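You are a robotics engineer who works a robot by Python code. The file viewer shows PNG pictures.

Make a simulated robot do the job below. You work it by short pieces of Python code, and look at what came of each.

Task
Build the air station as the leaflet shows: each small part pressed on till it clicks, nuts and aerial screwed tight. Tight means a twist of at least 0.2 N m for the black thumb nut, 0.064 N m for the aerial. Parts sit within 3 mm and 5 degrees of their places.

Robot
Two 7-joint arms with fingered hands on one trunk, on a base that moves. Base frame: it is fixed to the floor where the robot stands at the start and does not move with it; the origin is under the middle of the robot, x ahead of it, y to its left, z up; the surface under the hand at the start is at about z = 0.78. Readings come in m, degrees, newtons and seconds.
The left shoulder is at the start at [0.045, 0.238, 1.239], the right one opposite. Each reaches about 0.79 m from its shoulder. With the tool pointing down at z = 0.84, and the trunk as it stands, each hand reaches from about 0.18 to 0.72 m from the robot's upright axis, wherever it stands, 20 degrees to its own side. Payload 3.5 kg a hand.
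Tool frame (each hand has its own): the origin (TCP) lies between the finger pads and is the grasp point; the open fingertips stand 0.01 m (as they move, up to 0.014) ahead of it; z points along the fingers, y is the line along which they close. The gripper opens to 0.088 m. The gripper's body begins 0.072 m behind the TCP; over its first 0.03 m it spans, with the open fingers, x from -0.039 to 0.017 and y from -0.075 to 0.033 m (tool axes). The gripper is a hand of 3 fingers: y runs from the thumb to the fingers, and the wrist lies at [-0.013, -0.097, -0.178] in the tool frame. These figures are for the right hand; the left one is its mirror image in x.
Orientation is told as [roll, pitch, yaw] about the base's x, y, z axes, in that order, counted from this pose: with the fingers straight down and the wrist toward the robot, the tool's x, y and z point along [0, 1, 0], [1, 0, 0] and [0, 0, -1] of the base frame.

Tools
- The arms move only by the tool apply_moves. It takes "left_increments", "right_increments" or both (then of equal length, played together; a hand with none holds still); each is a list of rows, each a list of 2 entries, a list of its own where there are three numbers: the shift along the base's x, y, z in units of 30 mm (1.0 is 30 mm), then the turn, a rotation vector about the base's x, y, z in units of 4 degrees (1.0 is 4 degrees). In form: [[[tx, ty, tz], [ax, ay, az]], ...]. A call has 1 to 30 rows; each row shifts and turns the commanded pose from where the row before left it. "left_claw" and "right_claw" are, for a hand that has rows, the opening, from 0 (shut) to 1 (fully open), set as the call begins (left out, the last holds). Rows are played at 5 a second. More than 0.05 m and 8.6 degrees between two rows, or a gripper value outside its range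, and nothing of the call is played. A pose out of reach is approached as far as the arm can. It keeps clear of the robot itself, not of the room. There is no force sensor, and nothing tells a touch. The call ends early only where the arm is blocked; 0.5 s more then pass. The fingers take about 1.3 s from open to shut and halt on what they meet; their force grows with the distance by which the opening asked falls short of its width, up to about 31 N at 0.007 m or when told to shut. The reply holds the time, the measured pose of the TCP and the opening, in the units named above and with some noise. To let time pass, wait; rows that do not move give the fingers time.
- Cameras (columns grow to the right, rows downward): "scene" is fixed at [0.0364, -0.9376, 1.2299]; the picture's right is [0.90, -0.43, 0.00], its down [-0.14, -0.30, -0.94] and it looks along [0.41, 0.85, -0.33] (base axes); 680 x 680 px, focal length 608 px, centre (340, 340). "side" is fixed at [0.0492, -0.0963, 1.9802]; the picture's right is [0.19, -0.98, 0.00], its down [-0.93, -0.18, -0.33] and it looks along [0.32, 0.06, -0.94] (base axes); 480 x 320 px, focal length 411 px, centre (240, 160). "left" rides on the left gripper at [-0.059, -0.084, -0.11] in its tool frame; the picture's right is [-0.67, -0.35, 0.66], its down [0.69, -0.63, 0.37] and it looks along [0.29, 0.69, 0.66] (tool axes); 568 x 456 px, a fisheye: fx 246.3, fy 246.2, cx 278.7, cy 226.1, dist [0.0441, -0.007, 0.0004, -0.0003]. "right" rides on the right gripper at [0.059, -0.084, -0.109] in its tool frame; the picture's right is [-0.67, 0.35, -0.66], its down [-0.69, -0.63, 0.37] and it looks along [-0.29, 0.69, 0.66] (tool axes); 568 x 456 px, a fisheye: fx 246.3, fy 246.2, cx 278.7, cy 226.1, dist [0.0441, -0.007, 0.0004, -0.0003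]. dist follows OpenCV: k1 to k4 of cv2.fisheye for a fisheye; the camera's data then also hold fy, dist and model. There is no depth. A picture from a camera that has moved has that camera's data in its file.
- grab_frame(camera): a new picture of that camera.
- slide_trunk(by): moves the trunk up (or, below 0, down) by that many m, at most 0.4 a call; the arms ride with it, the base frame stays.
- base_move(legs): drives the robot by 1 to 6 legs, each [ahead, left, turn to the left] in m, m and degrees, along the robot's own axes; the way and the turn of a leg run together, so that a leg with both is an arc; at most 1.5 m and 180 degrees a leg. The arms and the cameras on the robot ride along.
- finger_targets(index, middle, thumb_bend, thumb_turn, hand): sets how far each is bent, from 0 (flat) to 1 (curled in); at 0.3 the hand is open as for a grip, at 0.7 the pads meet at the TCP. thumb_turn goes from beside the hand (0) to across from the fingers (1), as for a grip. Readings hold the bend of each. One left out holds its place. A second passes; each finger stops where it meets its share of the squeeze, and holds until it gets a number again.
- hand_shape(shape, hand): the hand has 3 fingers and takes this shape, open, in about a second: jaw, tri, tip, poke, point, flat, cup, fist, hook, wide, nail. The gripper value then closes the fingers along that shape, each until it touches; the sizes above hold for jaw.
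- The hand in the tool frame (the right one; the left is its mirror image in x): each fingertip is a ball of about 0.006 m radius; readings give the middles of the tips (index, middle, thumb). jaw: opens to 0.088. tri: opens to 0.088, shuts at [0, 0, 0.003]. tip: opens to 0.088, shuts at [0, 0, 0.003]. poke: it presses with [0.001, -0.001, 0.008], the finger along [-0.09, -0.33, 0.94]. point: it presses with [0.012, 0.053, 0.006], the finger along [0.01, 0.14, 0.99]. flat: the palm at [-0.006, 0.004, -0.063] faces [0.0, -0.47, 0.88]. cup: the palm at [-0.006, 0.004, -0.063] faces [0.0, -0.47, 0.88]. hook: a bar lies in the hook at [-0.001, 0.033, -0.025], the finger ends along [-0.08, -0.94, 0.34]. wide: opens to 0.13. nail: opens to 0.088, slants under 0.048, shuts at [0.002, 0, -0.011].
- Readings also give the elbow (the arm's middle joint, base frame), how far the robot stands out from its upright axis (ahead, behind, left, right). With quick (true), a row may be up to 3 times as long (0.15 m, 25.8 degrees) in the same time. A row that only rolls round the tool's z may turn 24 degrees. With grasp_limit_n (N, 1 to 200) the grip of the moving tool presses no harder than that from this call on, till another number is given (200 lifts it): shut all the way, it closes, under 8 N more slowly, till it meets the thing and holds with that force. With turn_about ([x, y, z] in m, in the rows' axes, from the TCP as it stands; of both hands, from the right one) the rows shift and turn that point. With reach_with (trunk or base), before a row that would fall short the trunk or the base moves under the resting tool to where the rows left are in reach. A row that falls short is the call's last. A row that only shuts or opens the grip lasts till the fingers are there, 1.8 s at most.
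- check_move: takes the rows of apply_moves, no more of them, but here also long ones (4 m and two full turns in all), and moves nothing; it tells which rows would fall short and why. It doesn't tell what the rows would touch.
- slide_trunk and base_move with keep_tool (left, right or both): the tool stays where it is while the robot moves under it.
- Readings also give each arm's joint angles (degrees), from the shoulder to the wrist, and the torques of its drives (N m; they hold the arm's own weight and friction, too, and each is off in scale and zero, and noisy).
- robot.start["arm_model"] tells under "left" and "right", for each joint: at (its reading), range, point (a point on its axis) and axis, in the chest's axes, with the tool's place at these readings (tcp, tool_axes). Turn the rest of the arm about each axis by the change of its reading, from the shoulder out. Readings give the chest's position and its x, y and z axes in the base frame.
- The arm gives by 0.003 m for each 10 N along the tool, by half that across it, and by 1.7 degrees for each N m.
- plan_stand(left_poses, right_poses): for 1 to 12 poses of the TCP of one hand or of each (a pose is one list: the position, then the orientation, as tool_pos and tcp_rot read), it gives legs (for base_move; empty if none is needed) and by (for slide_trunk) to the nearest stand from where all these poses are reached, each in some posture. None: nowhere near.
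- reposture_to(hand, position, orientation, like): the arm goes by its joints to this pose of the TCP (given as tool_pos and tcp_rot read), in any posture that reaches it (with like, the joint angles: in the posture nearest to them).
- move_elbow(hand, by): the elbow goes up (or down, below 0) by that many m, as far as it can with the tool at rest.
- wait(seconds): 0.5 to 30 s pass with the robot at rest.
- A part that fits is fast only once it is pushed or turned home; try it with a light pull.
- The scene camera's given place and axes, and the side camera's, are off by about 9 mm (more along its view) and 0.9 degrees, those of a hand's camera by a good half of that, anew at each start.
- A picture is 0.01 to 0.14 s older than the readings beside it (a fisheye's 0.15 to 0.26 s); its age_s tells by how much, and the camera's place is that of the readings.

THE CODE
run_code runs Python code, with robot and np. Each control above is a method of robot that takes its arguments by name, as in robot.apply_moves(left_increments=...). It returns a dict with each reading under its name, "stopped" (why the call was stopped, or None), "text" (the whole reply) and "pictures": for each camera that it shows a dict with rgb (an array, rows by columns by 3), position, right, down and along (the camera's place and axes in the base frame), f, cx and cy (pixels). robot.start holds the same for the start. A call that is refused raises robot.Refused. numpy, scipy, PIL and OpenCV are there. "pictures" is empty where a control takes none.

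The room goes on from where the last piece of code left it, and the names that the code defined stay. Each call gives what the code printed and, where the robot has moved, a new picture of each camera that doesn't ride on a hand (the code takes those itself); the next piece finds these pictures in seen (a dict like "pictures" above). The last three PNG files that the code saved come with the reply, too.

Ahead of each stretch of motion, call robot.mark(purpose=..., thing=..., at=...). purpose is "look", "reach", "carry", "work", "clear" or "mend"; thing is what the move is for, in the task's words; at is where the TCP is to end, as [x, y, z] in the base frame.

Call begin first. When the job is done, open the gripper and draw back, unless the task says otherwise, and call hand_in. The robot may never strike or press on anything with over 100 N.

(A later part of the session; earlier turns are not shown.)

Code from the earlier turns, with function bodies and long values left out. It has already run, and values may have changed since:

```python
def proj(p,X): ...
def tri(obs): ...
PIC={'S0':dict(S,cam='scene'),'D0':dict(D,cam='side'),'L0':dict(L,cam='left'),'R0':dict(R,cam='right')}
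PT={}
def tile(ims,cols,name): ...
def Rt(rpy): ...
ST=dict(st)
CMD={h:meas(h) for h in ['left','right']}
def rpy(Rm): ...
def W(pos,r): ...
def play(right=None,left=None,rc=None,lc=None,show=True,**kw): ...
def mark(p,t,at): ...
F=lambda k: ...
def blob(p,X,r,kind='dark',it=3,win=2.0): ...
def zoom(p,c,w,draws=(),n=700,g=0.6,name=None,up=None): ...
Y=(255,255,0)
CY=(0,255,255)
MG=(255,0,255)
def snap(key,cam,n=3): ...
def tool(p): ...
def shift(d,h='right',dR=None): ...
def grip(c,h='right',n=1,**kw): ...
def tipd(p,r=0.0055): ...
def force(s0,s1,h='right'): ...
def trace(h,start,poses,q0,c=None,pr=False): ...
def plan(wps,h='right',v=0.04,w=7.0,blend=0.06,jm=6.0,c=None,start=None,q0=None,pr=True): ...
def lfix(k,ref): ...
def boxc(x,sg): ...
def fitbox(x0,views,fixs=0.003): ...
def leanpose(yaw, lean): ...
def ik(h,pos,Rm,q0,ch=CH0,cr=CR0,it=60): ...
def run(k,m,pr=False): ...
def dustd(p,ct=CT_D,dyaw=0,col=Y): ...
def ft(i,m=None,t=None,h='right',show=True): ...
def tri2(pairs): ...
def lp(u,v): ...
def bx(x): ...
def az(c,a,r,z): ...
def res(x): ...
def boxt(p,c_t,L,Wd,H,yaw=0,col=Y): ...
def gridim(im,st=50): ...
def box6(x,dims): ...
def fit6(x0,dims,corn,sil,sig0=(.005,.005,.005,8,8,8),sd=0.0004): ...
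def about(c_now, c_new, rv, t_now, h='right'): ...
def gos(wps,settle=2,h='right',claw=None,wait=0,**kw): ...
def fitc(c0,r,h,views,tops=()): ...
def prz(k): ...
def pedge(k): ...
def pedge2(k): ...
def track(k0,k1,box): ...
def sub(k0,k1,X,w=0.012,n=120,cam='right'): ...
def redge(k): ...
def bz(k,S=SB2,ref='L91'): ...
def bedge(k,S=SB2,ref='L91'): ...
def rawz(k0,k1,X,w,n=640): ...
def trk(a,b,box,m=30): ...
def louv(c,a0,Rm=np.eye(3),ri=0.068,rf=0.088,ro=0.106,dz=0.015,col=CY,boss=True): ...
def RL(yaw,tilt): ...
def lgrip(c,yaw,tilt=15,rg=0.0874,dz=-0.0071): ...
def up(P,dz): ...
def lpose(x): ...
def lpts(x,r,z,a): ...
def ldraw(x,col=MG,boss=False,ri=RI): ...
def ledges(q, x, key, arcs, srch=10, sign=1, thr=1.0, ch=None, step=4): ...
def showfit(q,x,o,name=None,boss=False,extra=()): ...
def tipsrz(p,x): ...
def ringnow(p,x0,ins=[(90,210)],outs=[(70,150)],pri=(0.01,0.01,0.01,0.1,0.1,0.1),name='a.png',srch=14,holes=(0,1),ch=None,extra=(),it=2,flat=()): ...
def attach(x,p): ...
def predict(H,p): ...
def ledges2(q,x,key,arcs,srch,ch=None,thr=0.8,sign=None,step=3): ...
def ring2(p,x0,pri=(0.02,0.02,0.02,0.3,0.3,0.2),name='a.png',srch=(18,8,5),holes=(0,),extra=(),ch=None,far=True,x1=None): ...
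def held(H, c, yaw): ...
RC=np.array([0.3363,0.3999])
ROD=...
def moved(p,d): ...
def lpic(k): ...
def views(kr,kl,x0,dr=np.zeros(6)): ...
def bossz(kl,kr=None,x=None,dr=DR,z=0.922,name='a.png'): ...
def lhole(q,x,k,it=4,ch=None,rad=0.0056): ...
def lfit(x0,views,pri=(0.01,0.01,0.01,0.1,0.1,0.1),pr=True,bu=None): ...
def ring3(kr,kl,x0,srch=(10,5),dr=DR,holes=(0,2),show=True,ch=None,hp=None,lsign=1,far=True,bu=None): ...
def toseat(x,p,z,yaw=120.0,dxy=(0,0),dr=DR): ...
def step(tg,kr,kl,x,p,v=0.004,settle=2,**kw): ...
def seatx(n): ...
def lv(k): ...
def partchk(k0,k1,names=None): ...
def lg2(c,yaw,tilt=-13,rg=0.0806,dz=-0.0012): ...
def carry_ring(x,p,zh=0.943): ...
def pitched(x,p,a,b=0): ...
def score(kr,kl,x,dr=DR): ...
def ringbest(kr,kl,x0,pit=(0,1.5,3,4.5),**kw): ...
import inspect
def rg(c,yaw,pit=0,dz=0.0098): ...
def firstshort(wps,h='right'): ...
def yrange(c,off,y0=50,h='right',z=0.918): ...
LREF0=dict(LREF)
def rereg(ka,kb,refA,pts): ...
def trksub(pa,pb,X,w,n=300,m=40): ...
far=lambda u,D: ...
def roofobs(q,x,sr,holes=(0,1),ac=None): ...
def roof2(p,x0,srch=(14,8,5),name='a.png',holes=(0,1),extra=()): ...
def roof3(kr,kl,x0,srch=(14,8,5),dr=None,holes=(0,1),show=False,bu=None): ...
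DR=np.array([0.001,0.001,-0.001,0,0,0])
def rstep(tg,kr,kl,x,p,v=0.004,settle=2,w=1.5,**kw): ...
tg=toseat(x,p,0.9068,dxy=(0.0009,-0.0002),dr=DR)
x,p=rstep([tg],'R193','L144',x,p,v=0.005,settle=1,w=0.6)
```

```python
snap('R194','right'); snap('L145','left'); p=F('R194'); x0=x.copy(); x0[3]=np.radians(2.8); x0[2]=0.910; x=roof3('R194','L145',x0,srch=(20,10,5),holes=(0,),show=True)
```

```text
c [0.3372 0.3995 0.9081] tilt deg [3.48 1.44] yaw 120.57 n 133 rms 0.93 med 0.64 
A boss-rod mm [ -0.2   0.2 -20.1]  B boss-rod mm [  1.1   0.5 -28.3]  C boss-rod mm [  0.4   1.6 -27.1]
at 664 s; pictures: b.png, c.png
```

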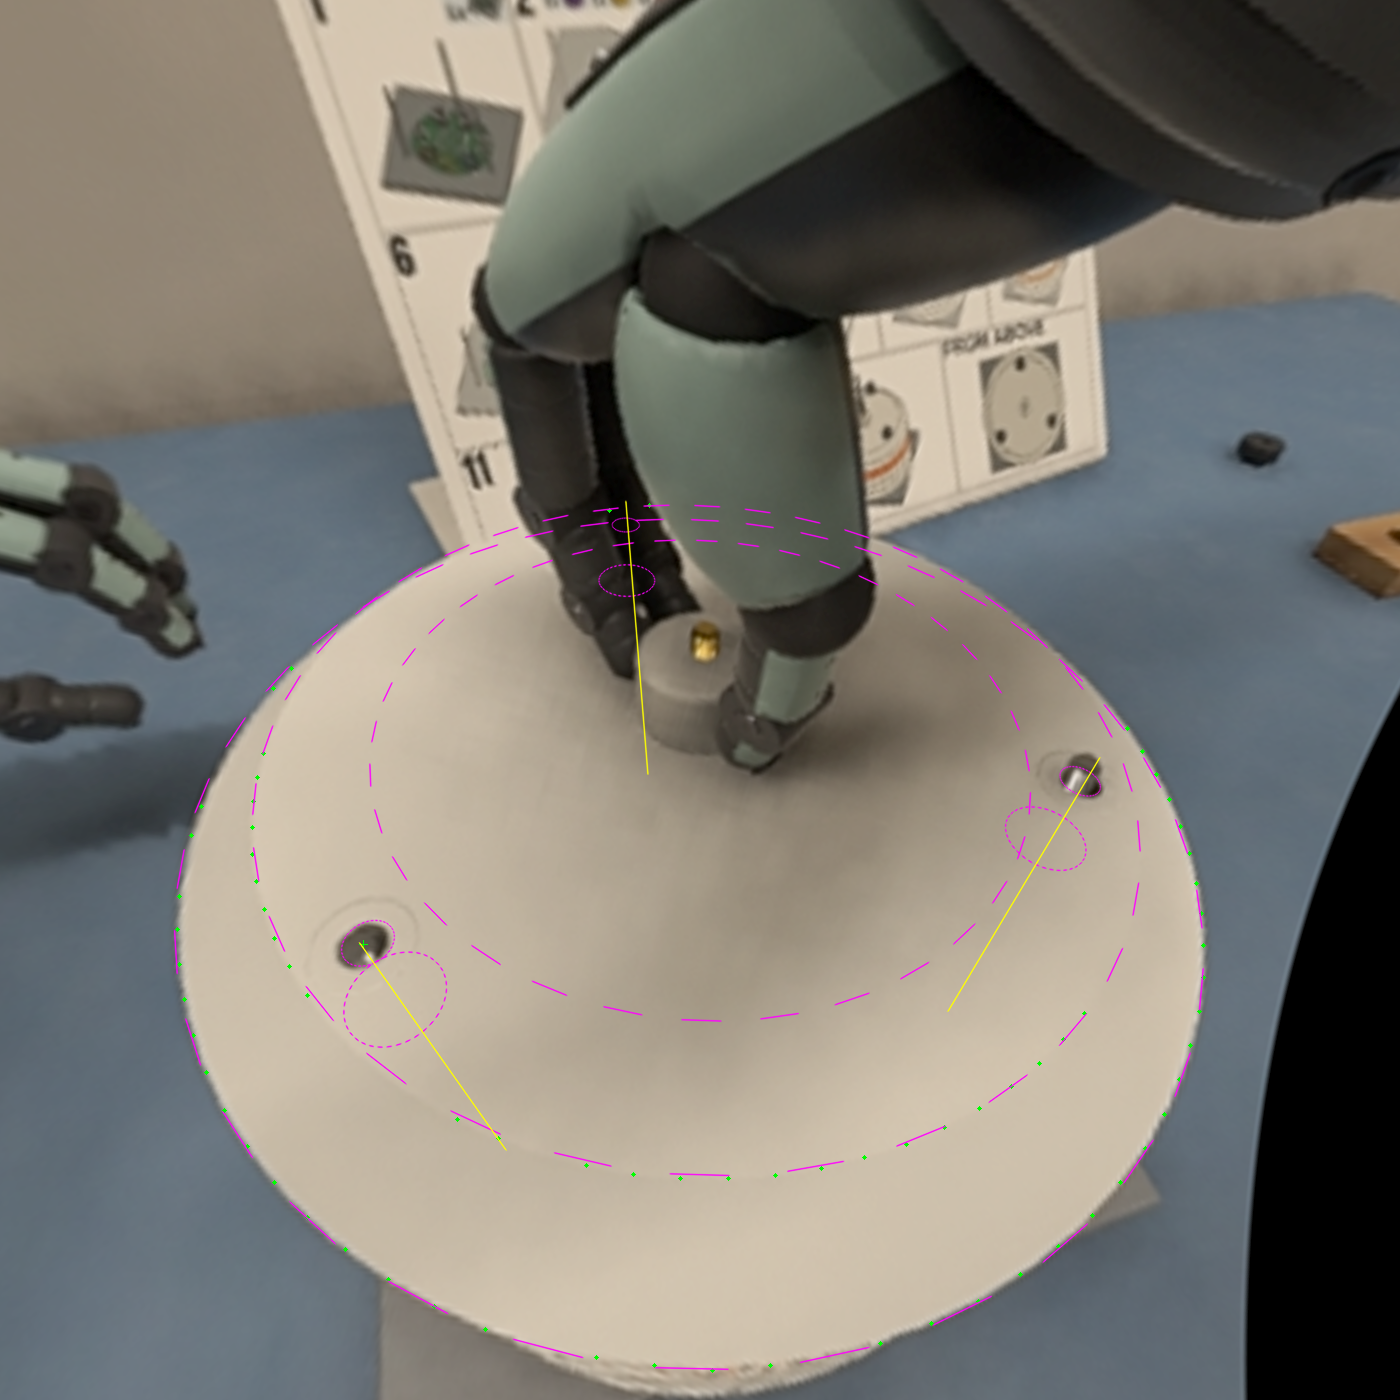

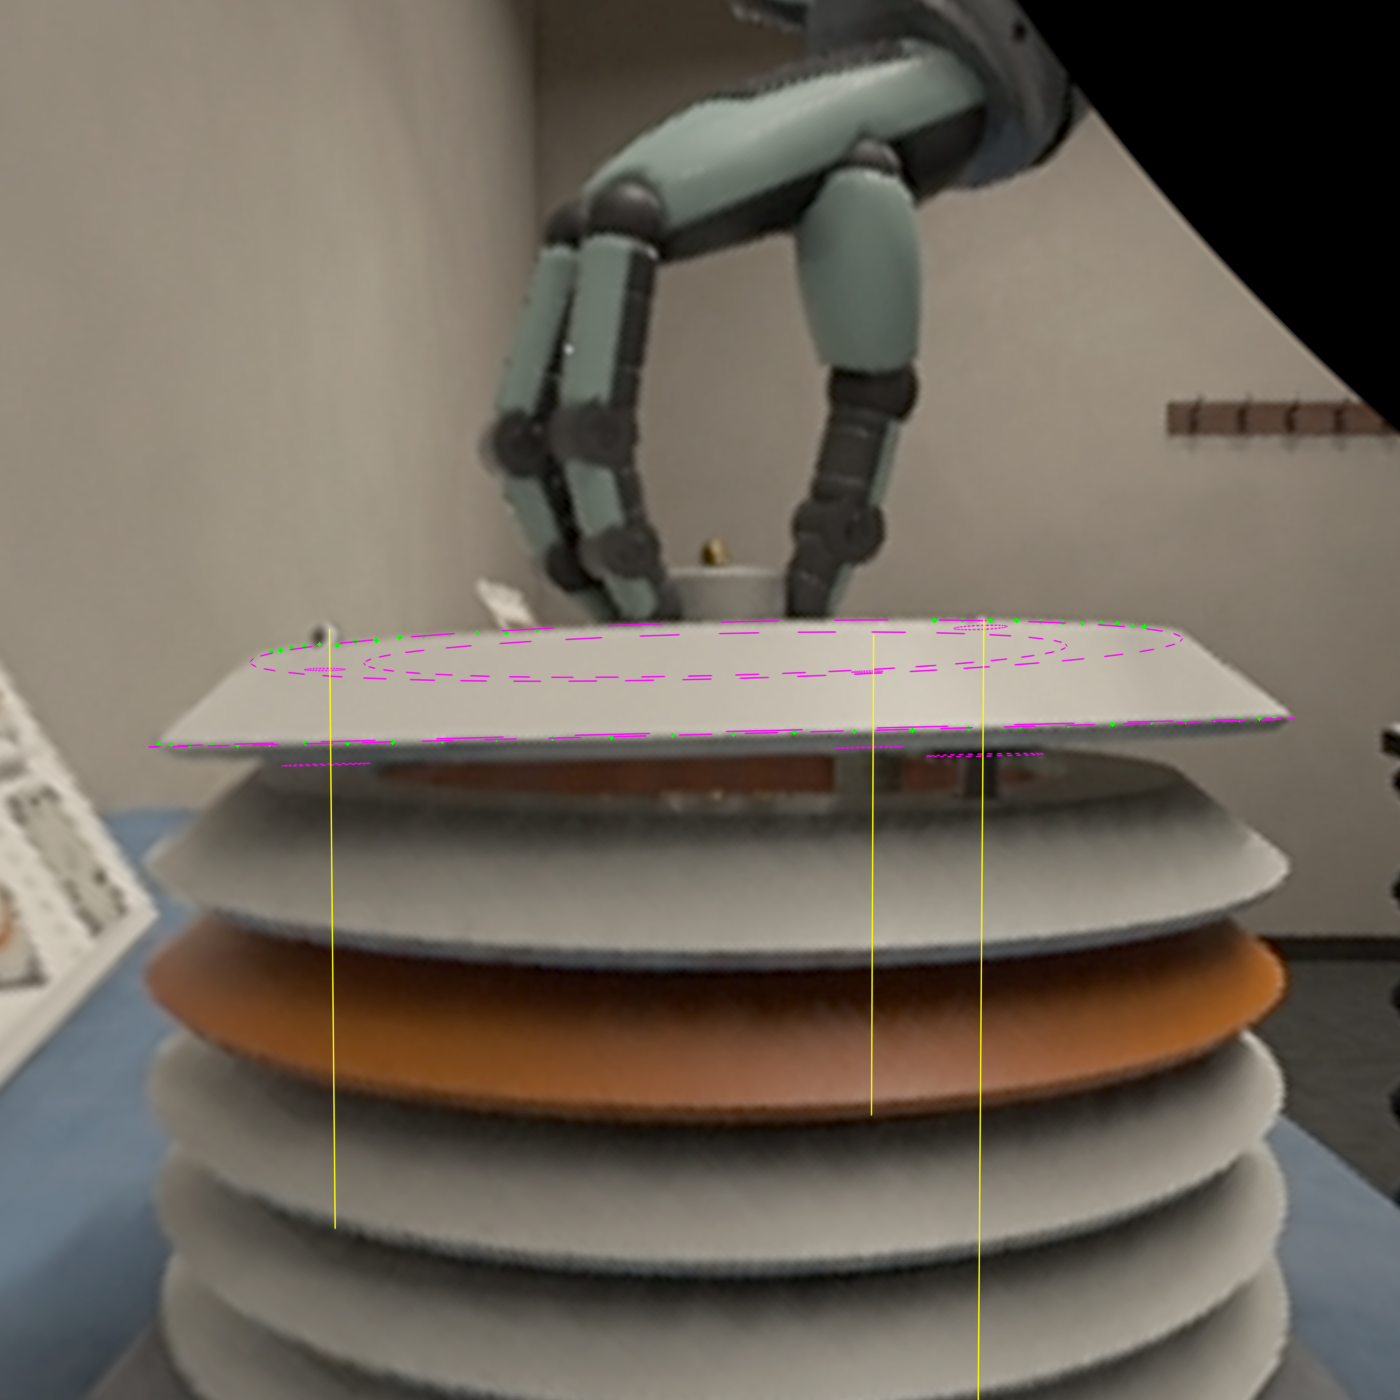

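```python
tg=toseat(x,p,0.9065,dxy=(0.0005,-0.0002),dr=DR); print(tg[0]-CMD['right'][0],rpy(tg[1])); s0=dict(ST)
gos([tg],settle=1,v=0.003,w=1.3,ease=False); print(force(s0,ST).round(1))
mark('clear','roof',CMD['right'][0]+[0,0,0.04])
play(right=[shift([0,0,0.0]),shift([0,0,0.001]),shift([0,0,0.004])],rc=0.47,grasp_limit_n=200,show=False)
gos([W(CMD['right'][0]+[0,0,0.03],(-2,0,20))],settle=2,v=0.01,w=2,ease=False)
snap('R195','right'); snap('L146','left'); p=F('R195'); x=roof3('R195','L146',seatx(6)+[0,0,0.001,0,0,0],srch=(20,10,5),holes=(),show=True)
```

```text
[-0.0006  0.0009 -0.0018] [-8.3786 -1.2591 21.2148]
t664.7 right [0.3374 0.4033 0.9202] [-8.3 -1.6 20.9] err mm [ 0.6 -0.3  1.8] w 0.0219 q [113, 20, -97, 110, 81, -89, 128] el [0.29, 0.12, 1.22]
[-0.6 -0.3  1.6]
t668.3 right [0.335  0.4022 0.9526] [-2.1 -0.3 19.7] err mm [-1.8 -1.4  0.2] w 0.0412 q [114, 26, -93, 113, 84, -85, 125] el [0.29, 0.1, 1.24]
c [0.3367 0.3987 0.9071] tilt deg [-0.04  0.  ] yaw 120.12 n 132 rms 0.46 med 0.30 
A boss-rod mm [  0.3  -1.3 -26.2]  B boss-rod mm [  0.6  -1.3 -26.1]  C boss-rod mm [  0.4  -1.  -26.2]
at 668 s; pictures: scene, side, b.png, c.png
```

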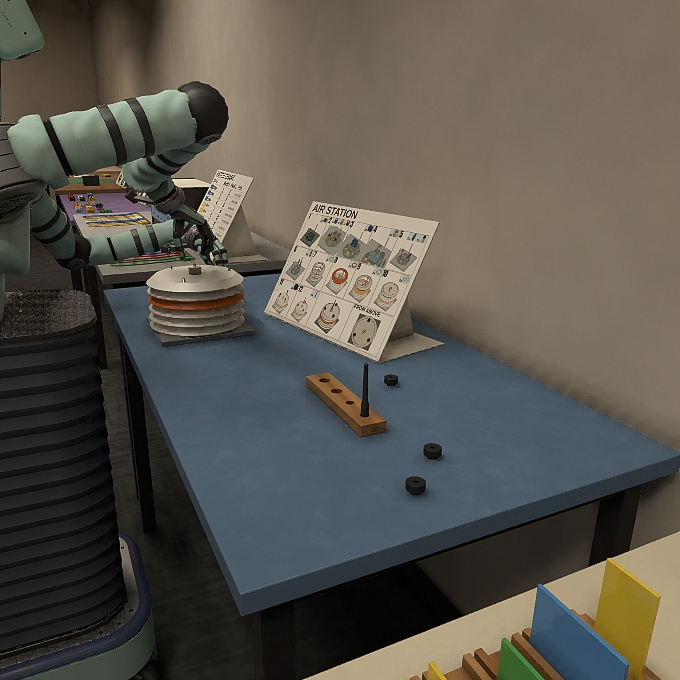

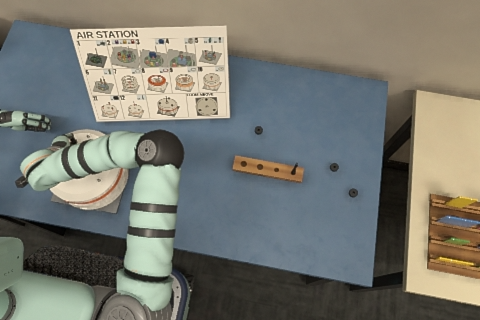

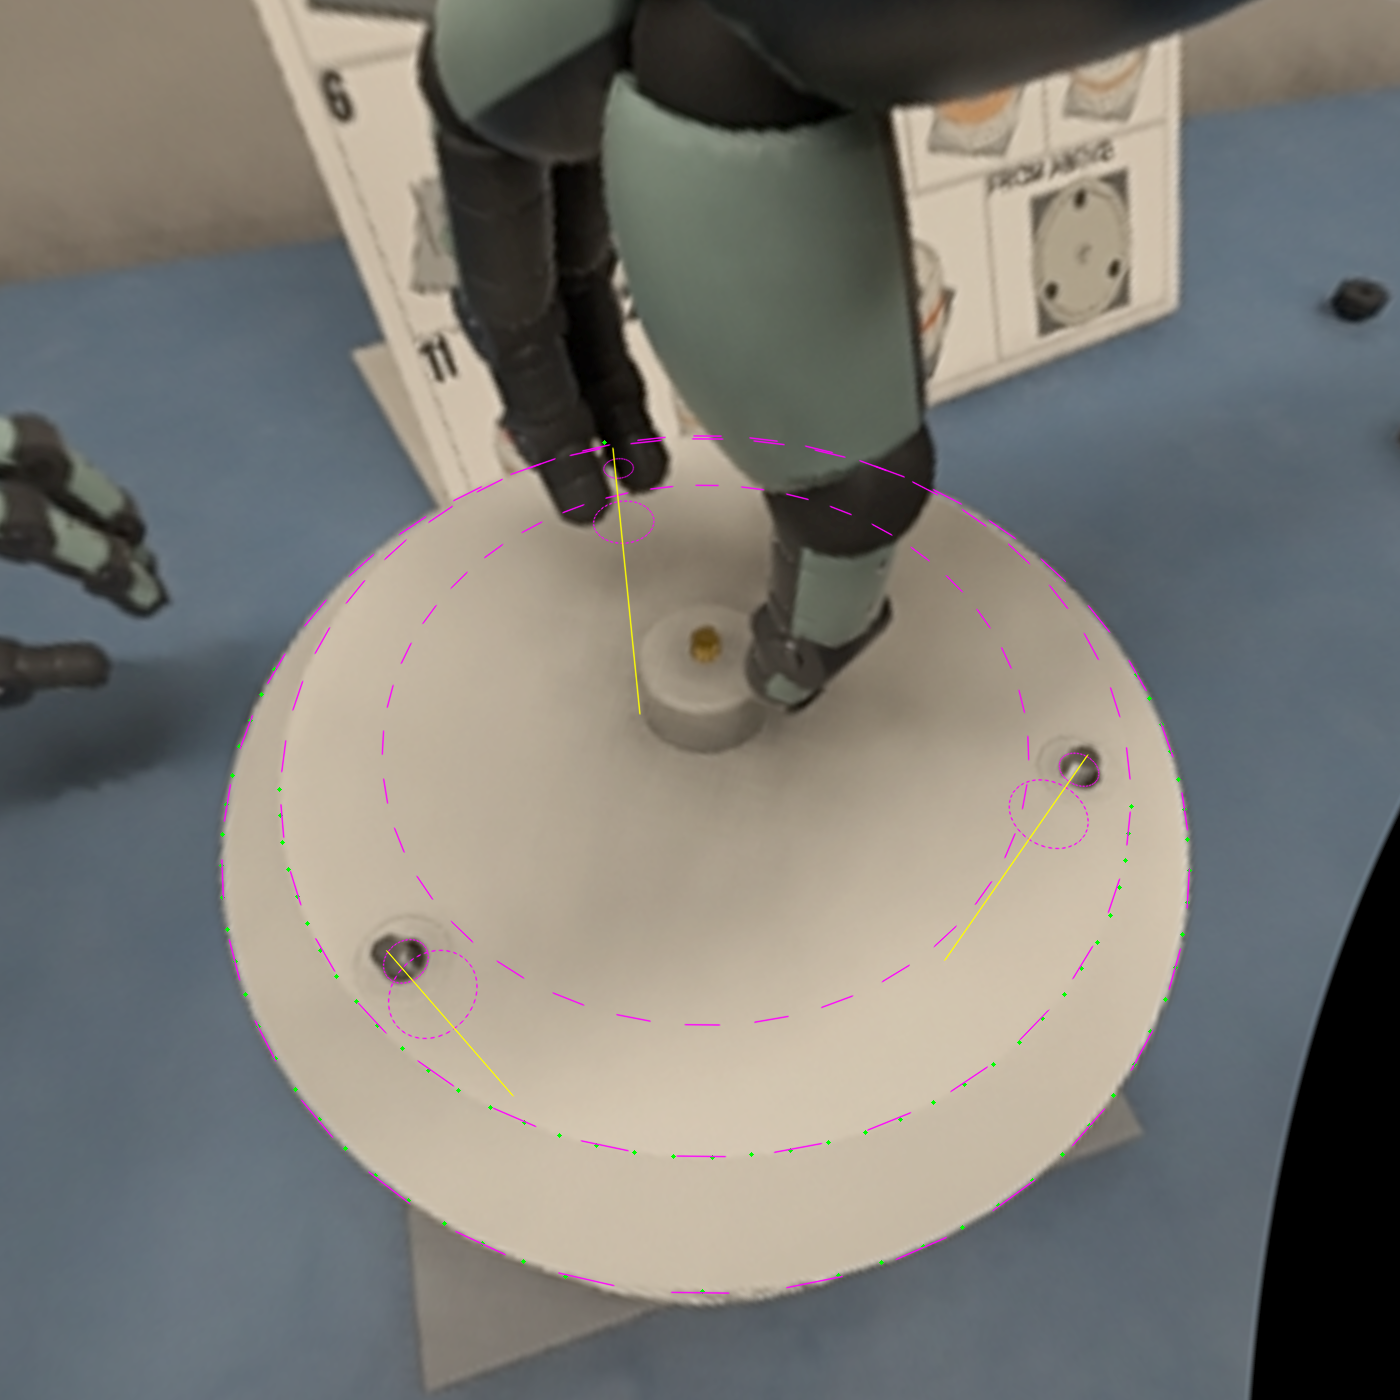

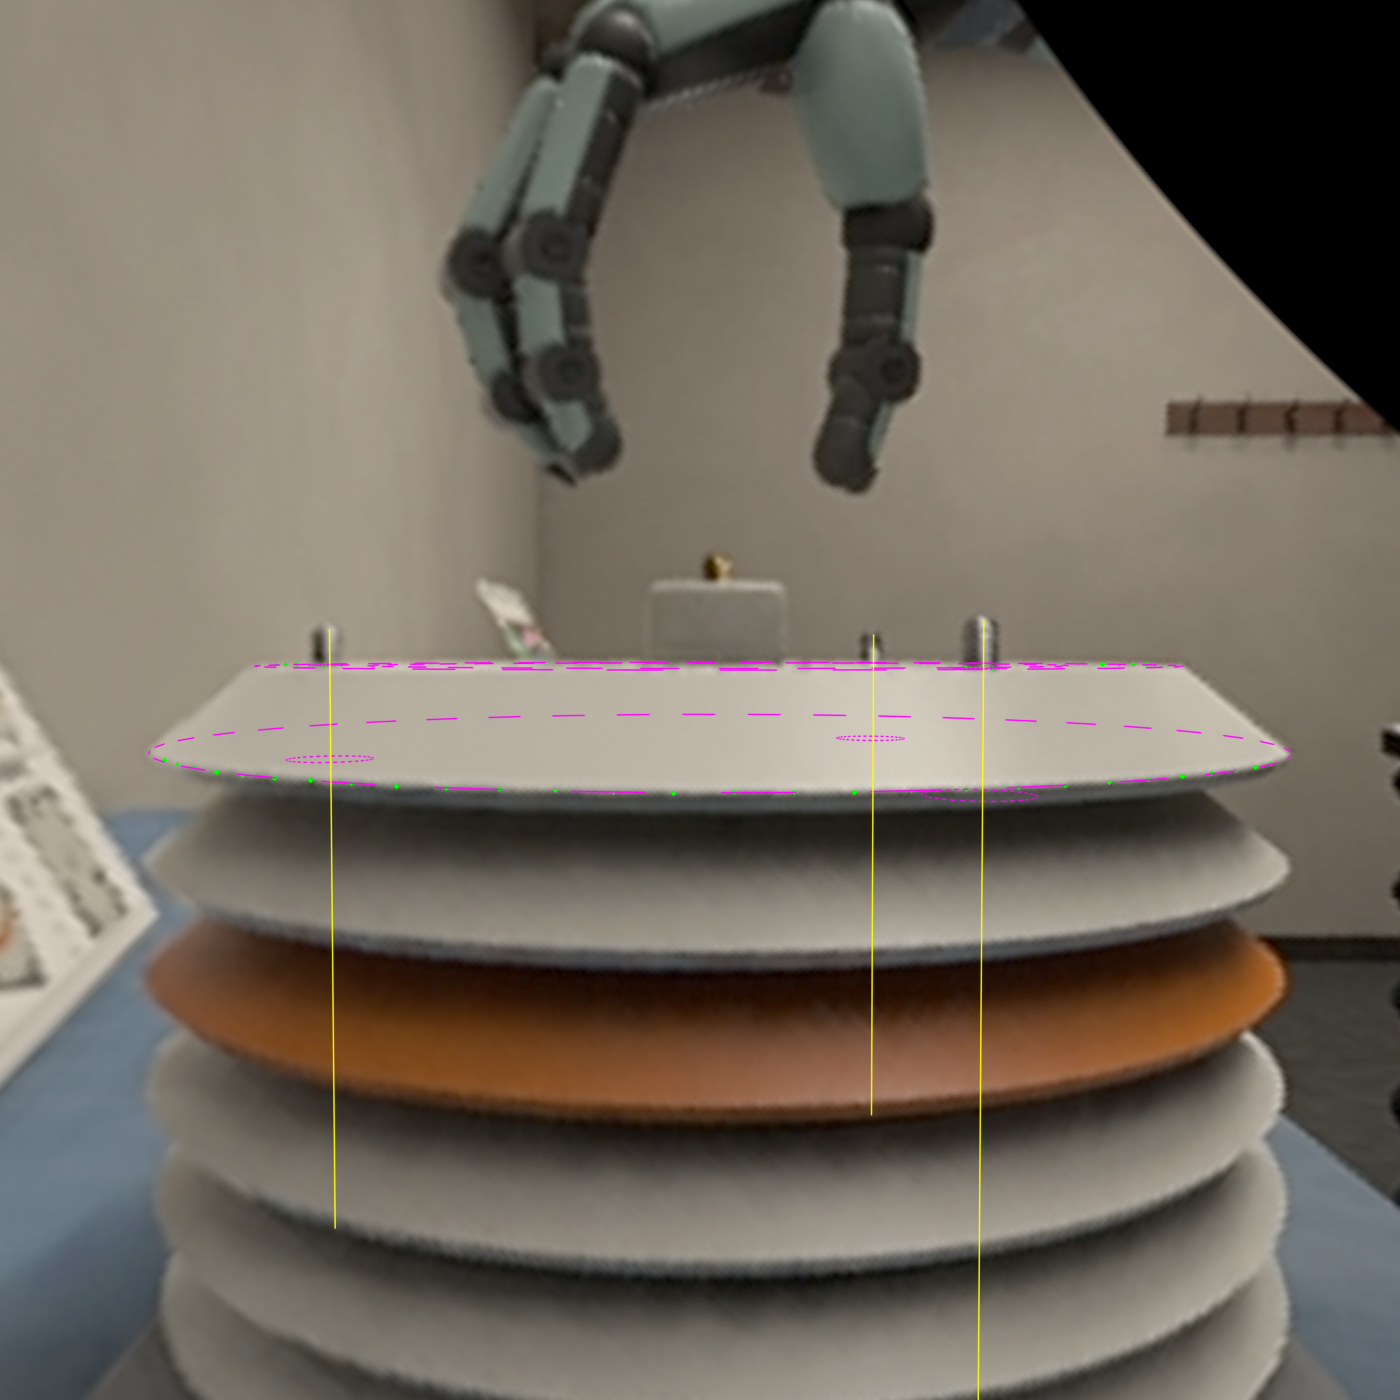

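```python
def nutd(c,Rm=np.eye(3),r=0.013,h=0.015,hf=0.004,rf=0.009,col=Y):
    # c: centre of the top face
    z=Rm[:,2]; c=np.array(c,float)
    return [('circ',c,r,Rm,col),('circ',c-z*(h-hf),r,Rm,col),('circ',c-z*h,rf,Rm,MG),('circ',c,0.003,Rm,CY)]
ims=[]
for k,n in (('R188','nut2'),('R186','nut3'),('R178','nut2')):
    for d in (1,0): ims.append(zoom(F(k),PT[n]-[0,0,0.007],0.05,nutd(PT[n]) if d else (),n=500,g=0.5)['im'])
tile([ims[i] for i in (0,2,4,1,3,5)],3,'a.png')
tile([zoom(dict(LREF0,rgb=PIC['L129']['rgb']),PT['nut1']-[0,0,0.007],0.05,d,n=600,g=0.5)['im'] for d in ((),nutd(PT['nut1']))],2,'b.png')
```

```text
at 668 s; pictures: a.png, b.png
```

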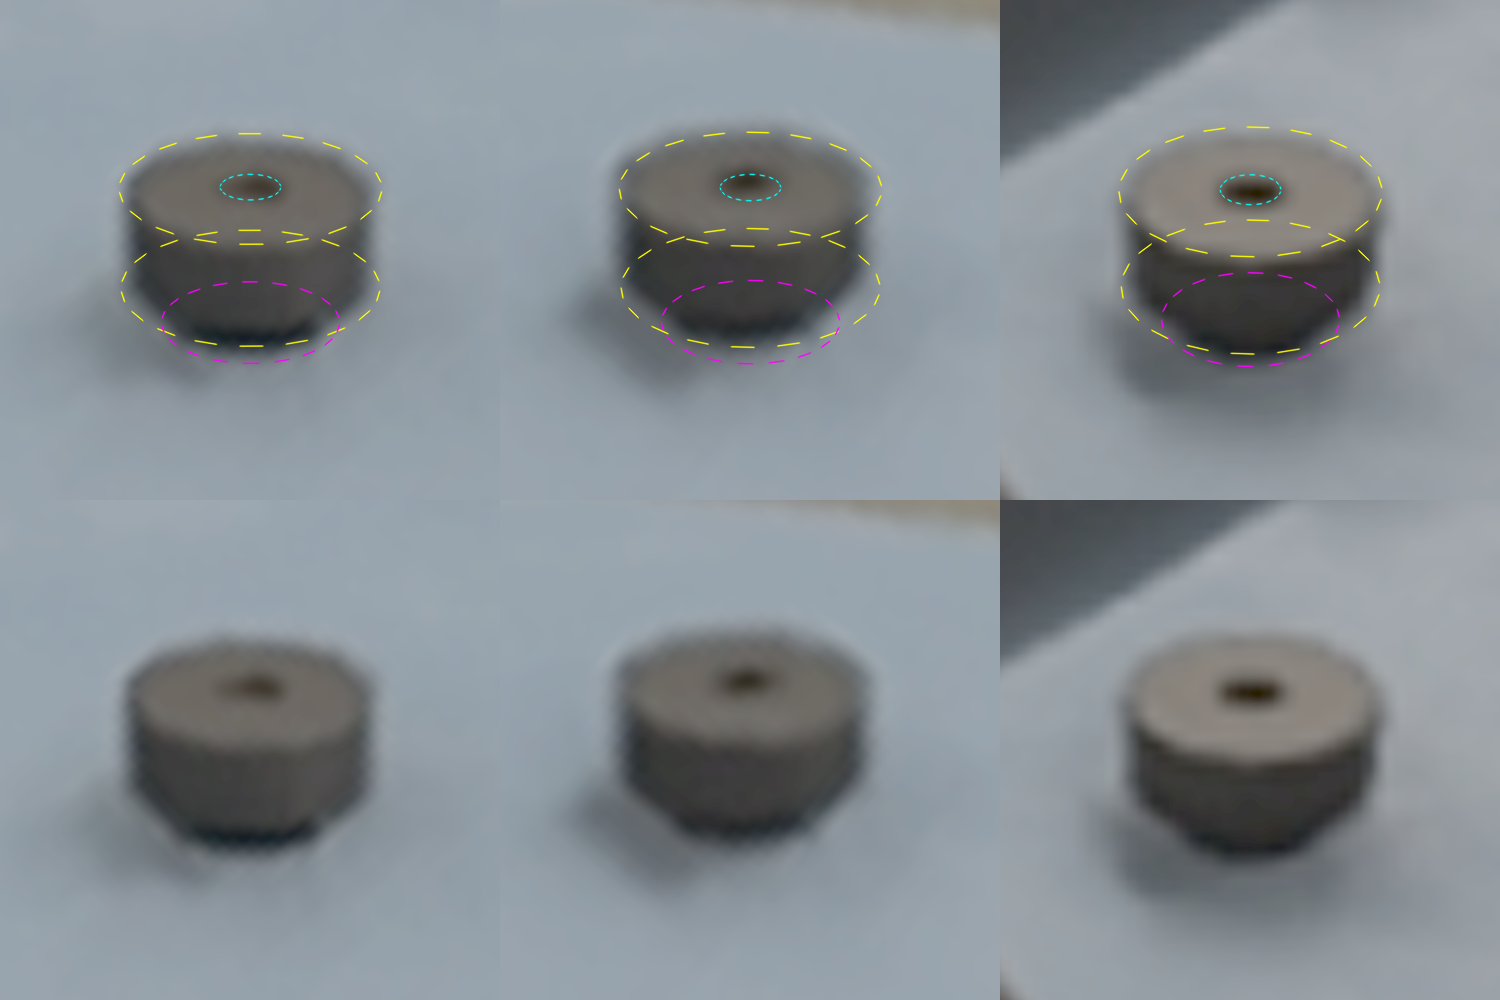

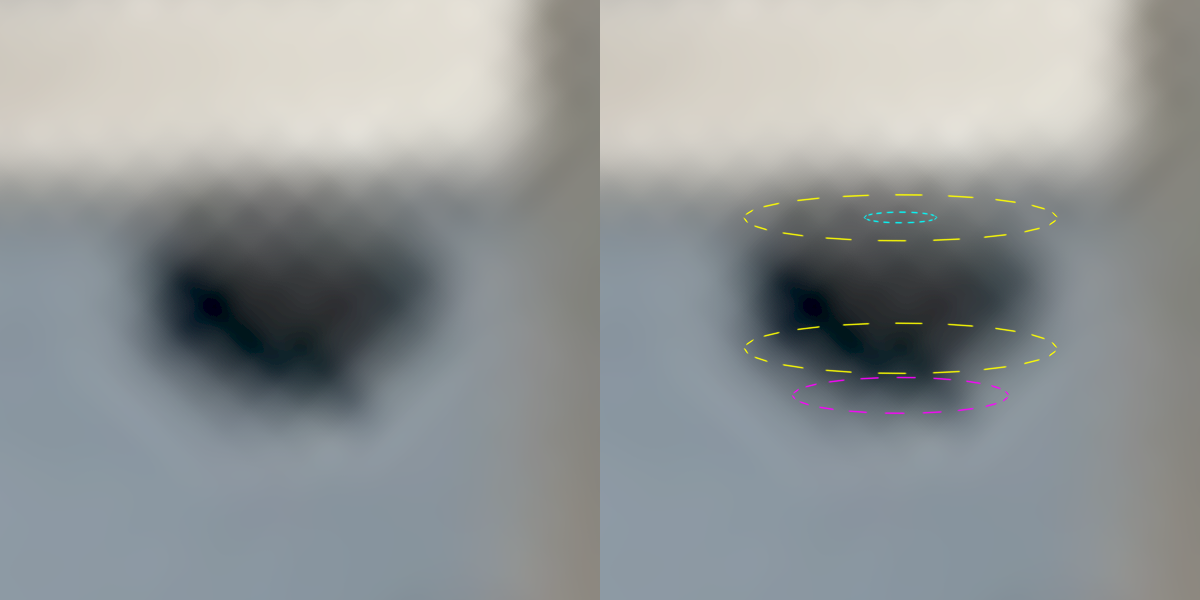

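```python
def nutd(c,Rm=np.eye(3),r=0.0125,h=0.0148,hk=0.009,rf=0.007,col=Y):
    z=Rm[:,2]; c=np.array(c,float)
    return [('circ',c,r,Rm,col),('circ',c-z*hk,r,Rm,col),('circ',c-z*h,rf,Rm,MG),('circ',c,0.003,Rm,CY)]
NO=np.array([-0.0024,-0.0008,-0.0017])   # nut top centre in the tool frame
def ng(c,yaw,no=None,R0=None):
    Rm=Rt((0,0,yaw)); return (np.array(c,float)-Rm@(NO if no is None else no),Rm)
G=ng(PT['nut1'],-45); print(G[0])
wR=[W((0.38,0.27,0.955),(0,0,8)),W((0.50,0.03,0.89),(0,0,-30)),up(G,0.055),up(G,0.024)]
sR=plan(wR,v=0.04,w=7,blend=0.03); k=firstshort(wR+[G]); print(k)
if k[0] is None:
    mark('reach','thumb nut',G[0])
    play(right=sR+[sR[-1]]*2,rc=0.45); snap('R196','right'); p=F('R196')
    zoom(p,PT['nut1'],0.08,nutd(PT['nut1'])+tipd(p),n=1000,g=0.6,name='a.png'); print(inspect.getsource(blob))
```

```text
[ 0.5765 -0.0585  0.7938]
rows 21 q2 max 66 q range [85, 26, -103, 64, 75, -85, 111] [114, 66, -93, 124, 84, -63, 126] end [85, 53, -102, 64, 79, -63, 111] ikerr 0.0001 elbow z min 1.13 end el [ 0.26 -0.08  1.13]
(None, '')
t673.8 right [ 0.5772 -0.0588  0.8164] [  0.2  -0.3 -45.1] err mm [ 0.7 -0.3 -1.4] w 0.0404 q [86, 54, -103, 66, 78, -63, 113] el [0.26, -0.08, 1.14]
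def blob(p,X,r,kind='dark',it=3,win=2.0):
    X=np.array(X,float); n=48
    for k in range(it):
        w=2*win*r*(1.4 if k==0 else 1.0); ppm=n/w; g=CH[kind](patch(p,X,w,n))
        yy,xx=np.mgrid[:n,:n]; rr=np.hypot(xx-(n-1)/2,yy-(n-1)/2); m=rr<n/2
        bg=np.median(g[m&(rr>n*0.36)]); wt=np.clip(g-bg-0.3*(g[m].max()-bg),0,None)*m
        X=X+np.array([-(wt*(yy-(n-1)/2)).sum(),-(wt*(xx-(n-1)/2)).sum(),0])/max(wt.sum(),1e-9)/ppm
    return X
at 674 s; pictures: scene, side, a.png
```

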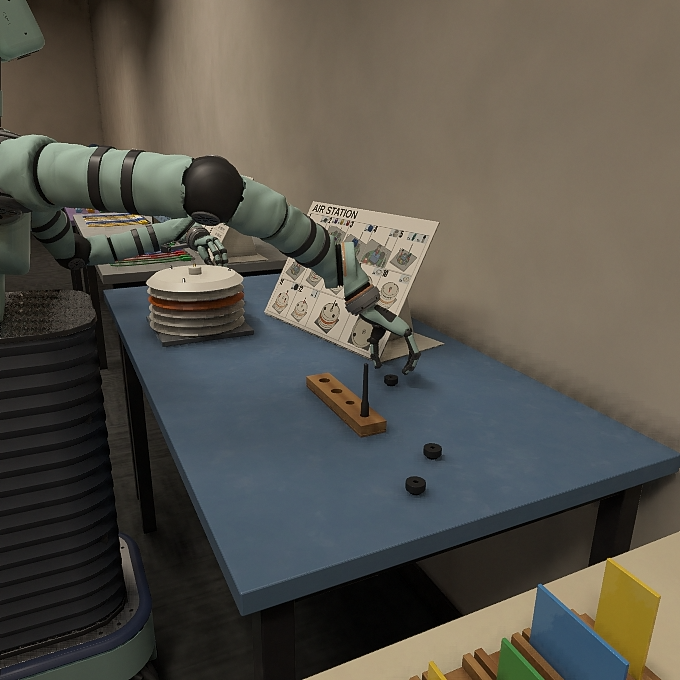

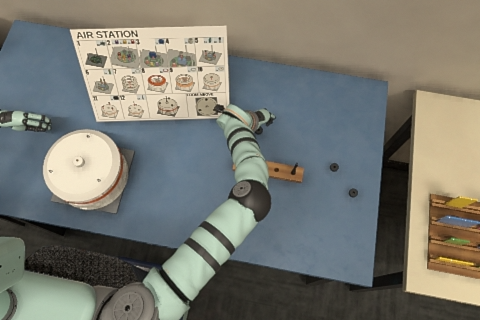

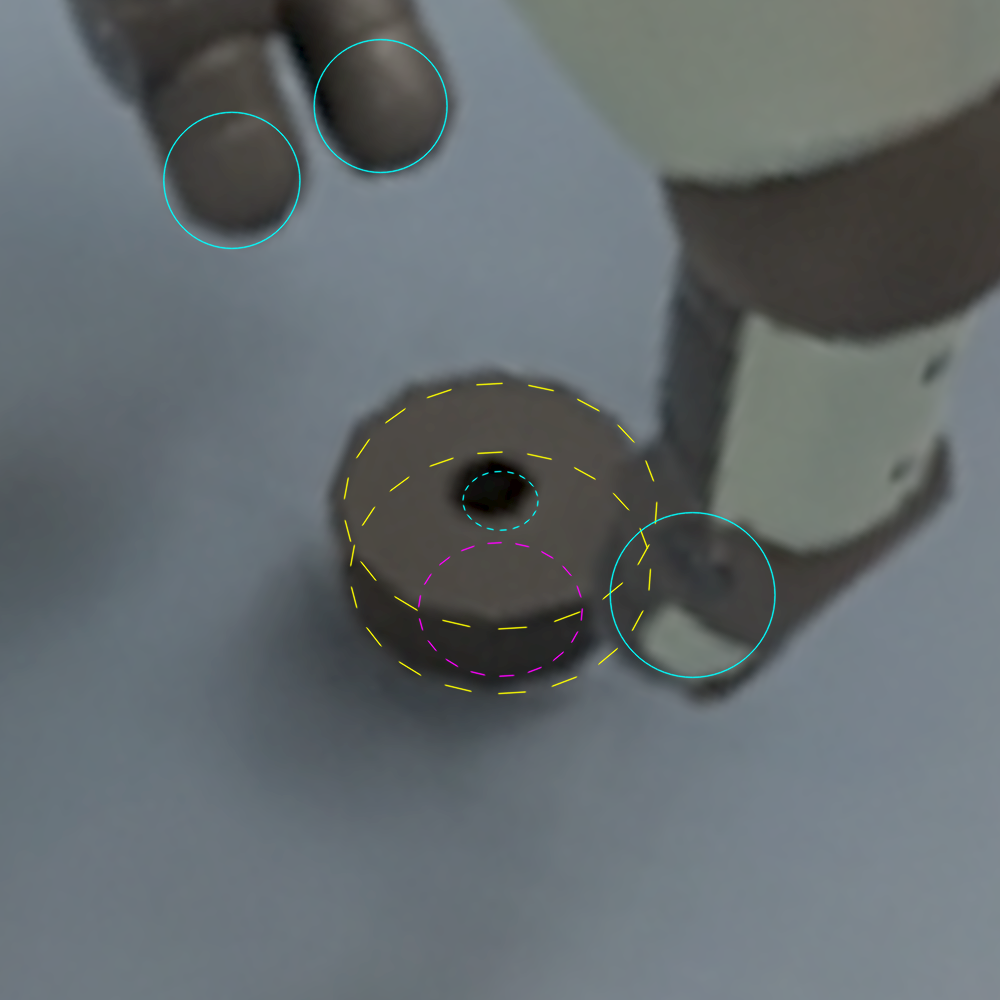

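```python
def nhole(p,X): return blob(p,X,0.003,'dark',it=4,win=1.9)
ZN=0.7955
c=nhole(p,PT['nut1']); print(c); G=ng(c,-45); d=G[0]-tool(p)[0]; print(d)
gos([shift([d[0],d[1],-0.005]),shift(d)],settle=2,v=0.008,ease=False,blend=0.002)
snap('R197','right'); p=F('R197'); c2=nhole(p,c); t,Rm=tool(p); print(c2,Rm.T@(c2-t))
cam=lambda p:p['position']
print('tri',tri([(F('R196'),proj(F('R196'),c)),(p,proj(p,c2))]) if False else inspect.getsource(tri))
zoom(p,c2,0.08,nutd(c2)+tipd(p),n=1000,g=0.6,name='a.png');
```

```text
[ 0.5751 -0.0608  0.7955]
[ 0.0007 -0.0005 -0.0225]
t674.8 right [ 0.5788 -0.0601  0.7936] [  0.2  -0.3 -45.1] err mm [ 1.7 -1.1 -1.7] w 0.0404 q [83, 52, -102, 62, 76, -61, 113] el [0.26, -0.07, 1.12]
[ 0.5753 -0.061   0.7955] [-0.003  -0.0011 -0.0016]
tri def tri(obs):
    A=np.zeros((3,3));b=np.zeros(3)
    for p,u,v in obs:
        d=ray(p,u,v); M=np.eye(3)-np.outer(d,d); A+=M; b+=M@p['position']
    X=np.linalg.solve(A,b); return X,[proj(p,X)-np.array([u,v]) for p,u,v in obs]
at 675 s; pictures: scene, side, a.png
```

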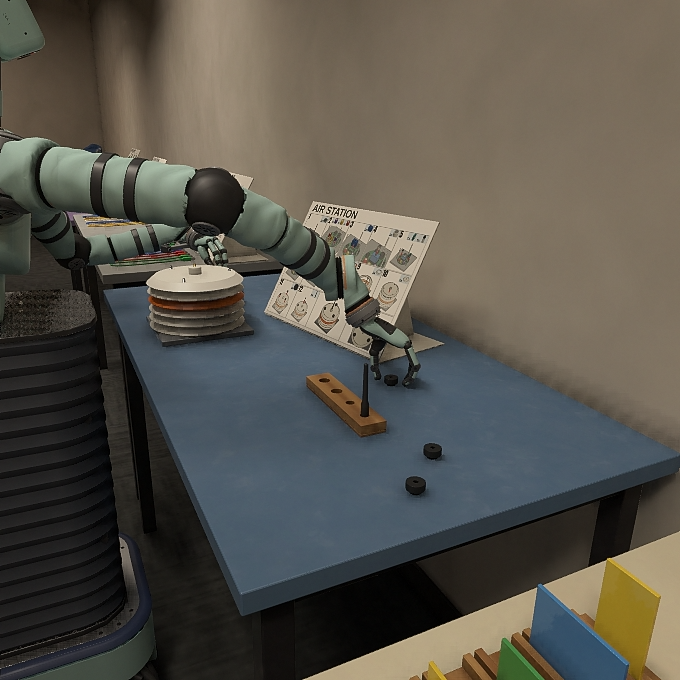

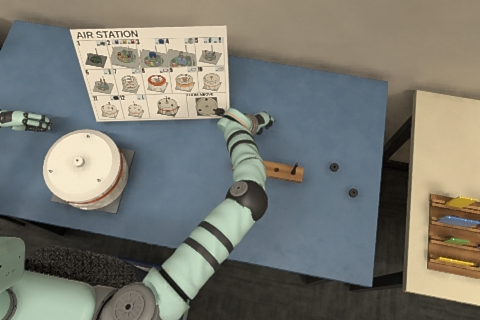

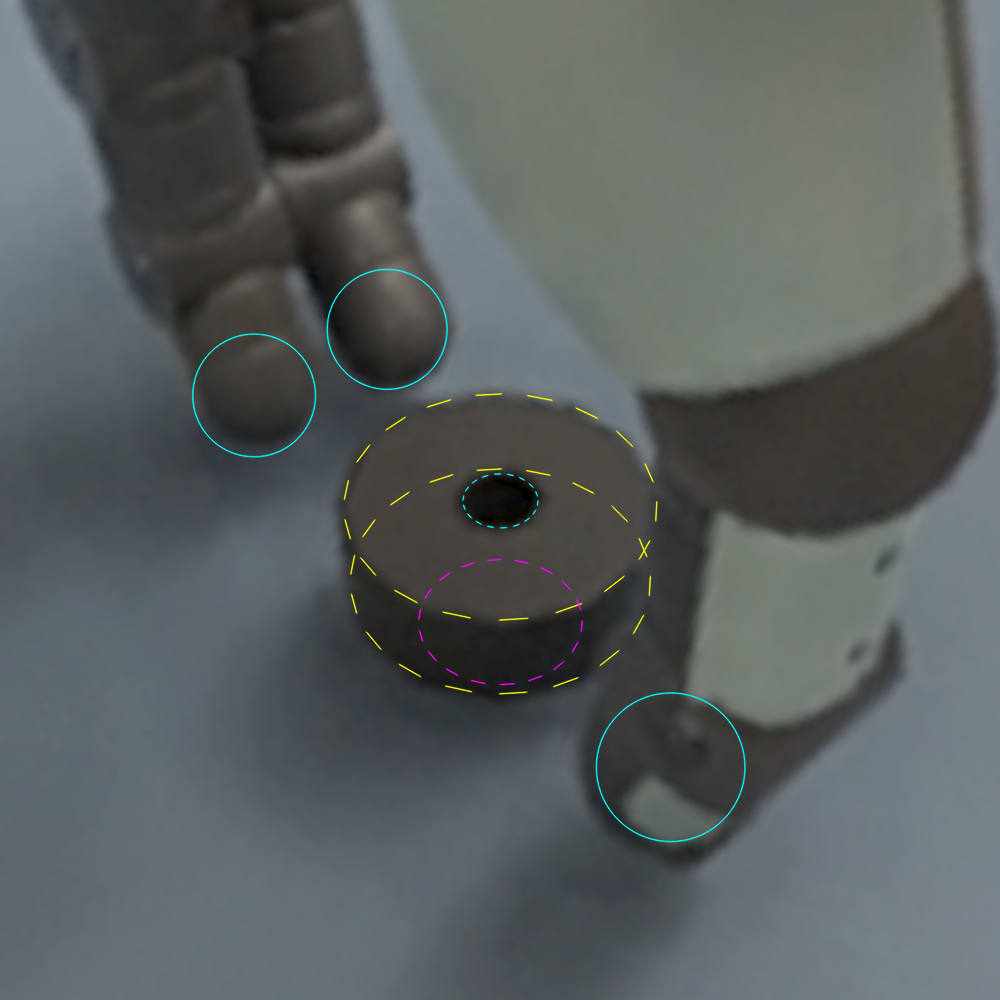

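```python
grip(0.0,grasp_limit_n=3)
mark('carry','thumb nut',(ROD['B'][0],ROD['B'][1],0.94))
gos([shift([0,0,0.015])],settle=2,v=0.007,ease=False)
snap('R198','right'); p=F('R198'); t,Rm=tool(p); c=nhole(p,c2+[0,0,t[2]-tool(F('R197'))[0][2]]); print(Rm.T@(c-t),ST['right_fingertips'])
zoom(p,c,0.07,nutd(c)+tipd(p),n=1000,g=0.6,name='a.png')
for rod,y0,y1 in (('B',170,-10),('C',140,-40),('A',170,-10)):
    T=ROD[rod]+[0,0,0.929]; P=ng(T,y0)
    wR=[ng((0.53,-0.02,0.88),-35),ng((0.42,0.15,0.95),40),ng(T+[0.0,-0.03,0.03],y0-40),up(P,0.012)]
    print(rod); sR=plan(wR,v=0.04,w=8,blend=0.03); q0=plan.q
    st=[ng(T,y) for y in np.linspace(y0,y1,13)[1:]]; Q,E=trace('right',P,st,q0); print(Q.round().astype(int)[::2], np.abs(np.diff(Q,axis=0)).max(1).round(), E[:,0].max().round(4)); print(firstshort(wR+[P]+st))
```

```text
t676.3 right [ 0.5787 -0.0604  0.7937] [  0.2  -0.3 -45.1] err mm [ 1.6 -1.4 -1.6] w 0.0215 q [83, 52, -102, 62, 76, -61, 113] el [0.26, -0.07, 1.12]
t677.5 right [ 0.5761 -0.0593  0.8099] [  0.2  -0.3 -45.1] err mm [-1.  -0.3 -0.4] w 0.0209 q [84, 53, -102, 65, 77, -63, 113] el [0.26, -0.08, 1.13]
[-0.0036 -0.0008 -0.0016] [[0.0055, 0.0162, 0.0035], [-0.0089, 0.0151, 0.0034], [0.0011, -0.0186, 0.0027]]
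B
rows 43 q2 max 76 q range [84, 28, -102, 65, 69, -110, -58] [101, 76, -73, 118, 158, -38, 115] end [90, 28, -73, 88, 158, -110, -58] ikerr 0.0001 elbow z min 1.13 end el [0.3  0.05 1.13]
[[  90   28  -73   88  158 -110  -58]
 [  82   35  -68   99  140  -90  -39]
 [  80   43  -69  111  119  -69  -13]
 [  82   47  -73  123   89  -60   32]
 [  85   44  -76  130   72  -78   83]
 [  91   36  -81  131   79 -105  130]
 [ 104   26  -89  124  100 -120  171]] [ 9. 11. 11. 15. 20. 25. 26. 25. 24. 23. 22. 19.] 0.0
(None, '')
C
rows 40 q2 max 76 q range [84, 13, -102, 48, 69, -108, -53] [101, 76, -66, 118, 151, -38, 115] end [93, 13, -66, 48, 151, -108, -53] ikerr 0.0001 elbow z min 1.12 end el [0.3  0.14 1.12]
[[  93   13  -66   48  151 -108  -53]
 [  87   24  -67   71  130  -79  -31]
 [  90   31  -76   87  106  -57    7]
 [  96   32  -84   97   80  -58   62]
 [ 102   27  -88   98   77  -79  107]
 [ 108   18  -93   90   92  -97  141]
 [ 115    8 -100   75  116 -108  165]] [15. 14. 16. 21. 27. 28. 24. 21. 18. 16. 14. 12.] 0.0001
(None, '')
A
rows 42 q2 max 76 q range [84, 0, -102, 56, 69, -119, -55] [101, 76, -66, 118, 155, -38, 115] end [94, 0, -66, 56, 155, -119, -55] ikerr 0.0001 elbow z min 1.11 end el [0.28 0.2  1.11]
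[[  94    0  -66   56  155 -119  -55]
 [  85    9  -62   74  133  -95  -35]
 [  84   17  -66   91  112  -74   -6]
 [  87   21  -72  103   86  -67   39]
 [  91   18  -76  108   73  -83   87]
 [  98   11  -80  105   82 -105  130]
 [ 108    3  -85   94  102 -119  165]] [12. 13. 13. 16. 21. 24. 25. 23. 22. 20. 19. 16.] 0.0
(None, '')
at 678 s; pictures: scene, side, a.png
```

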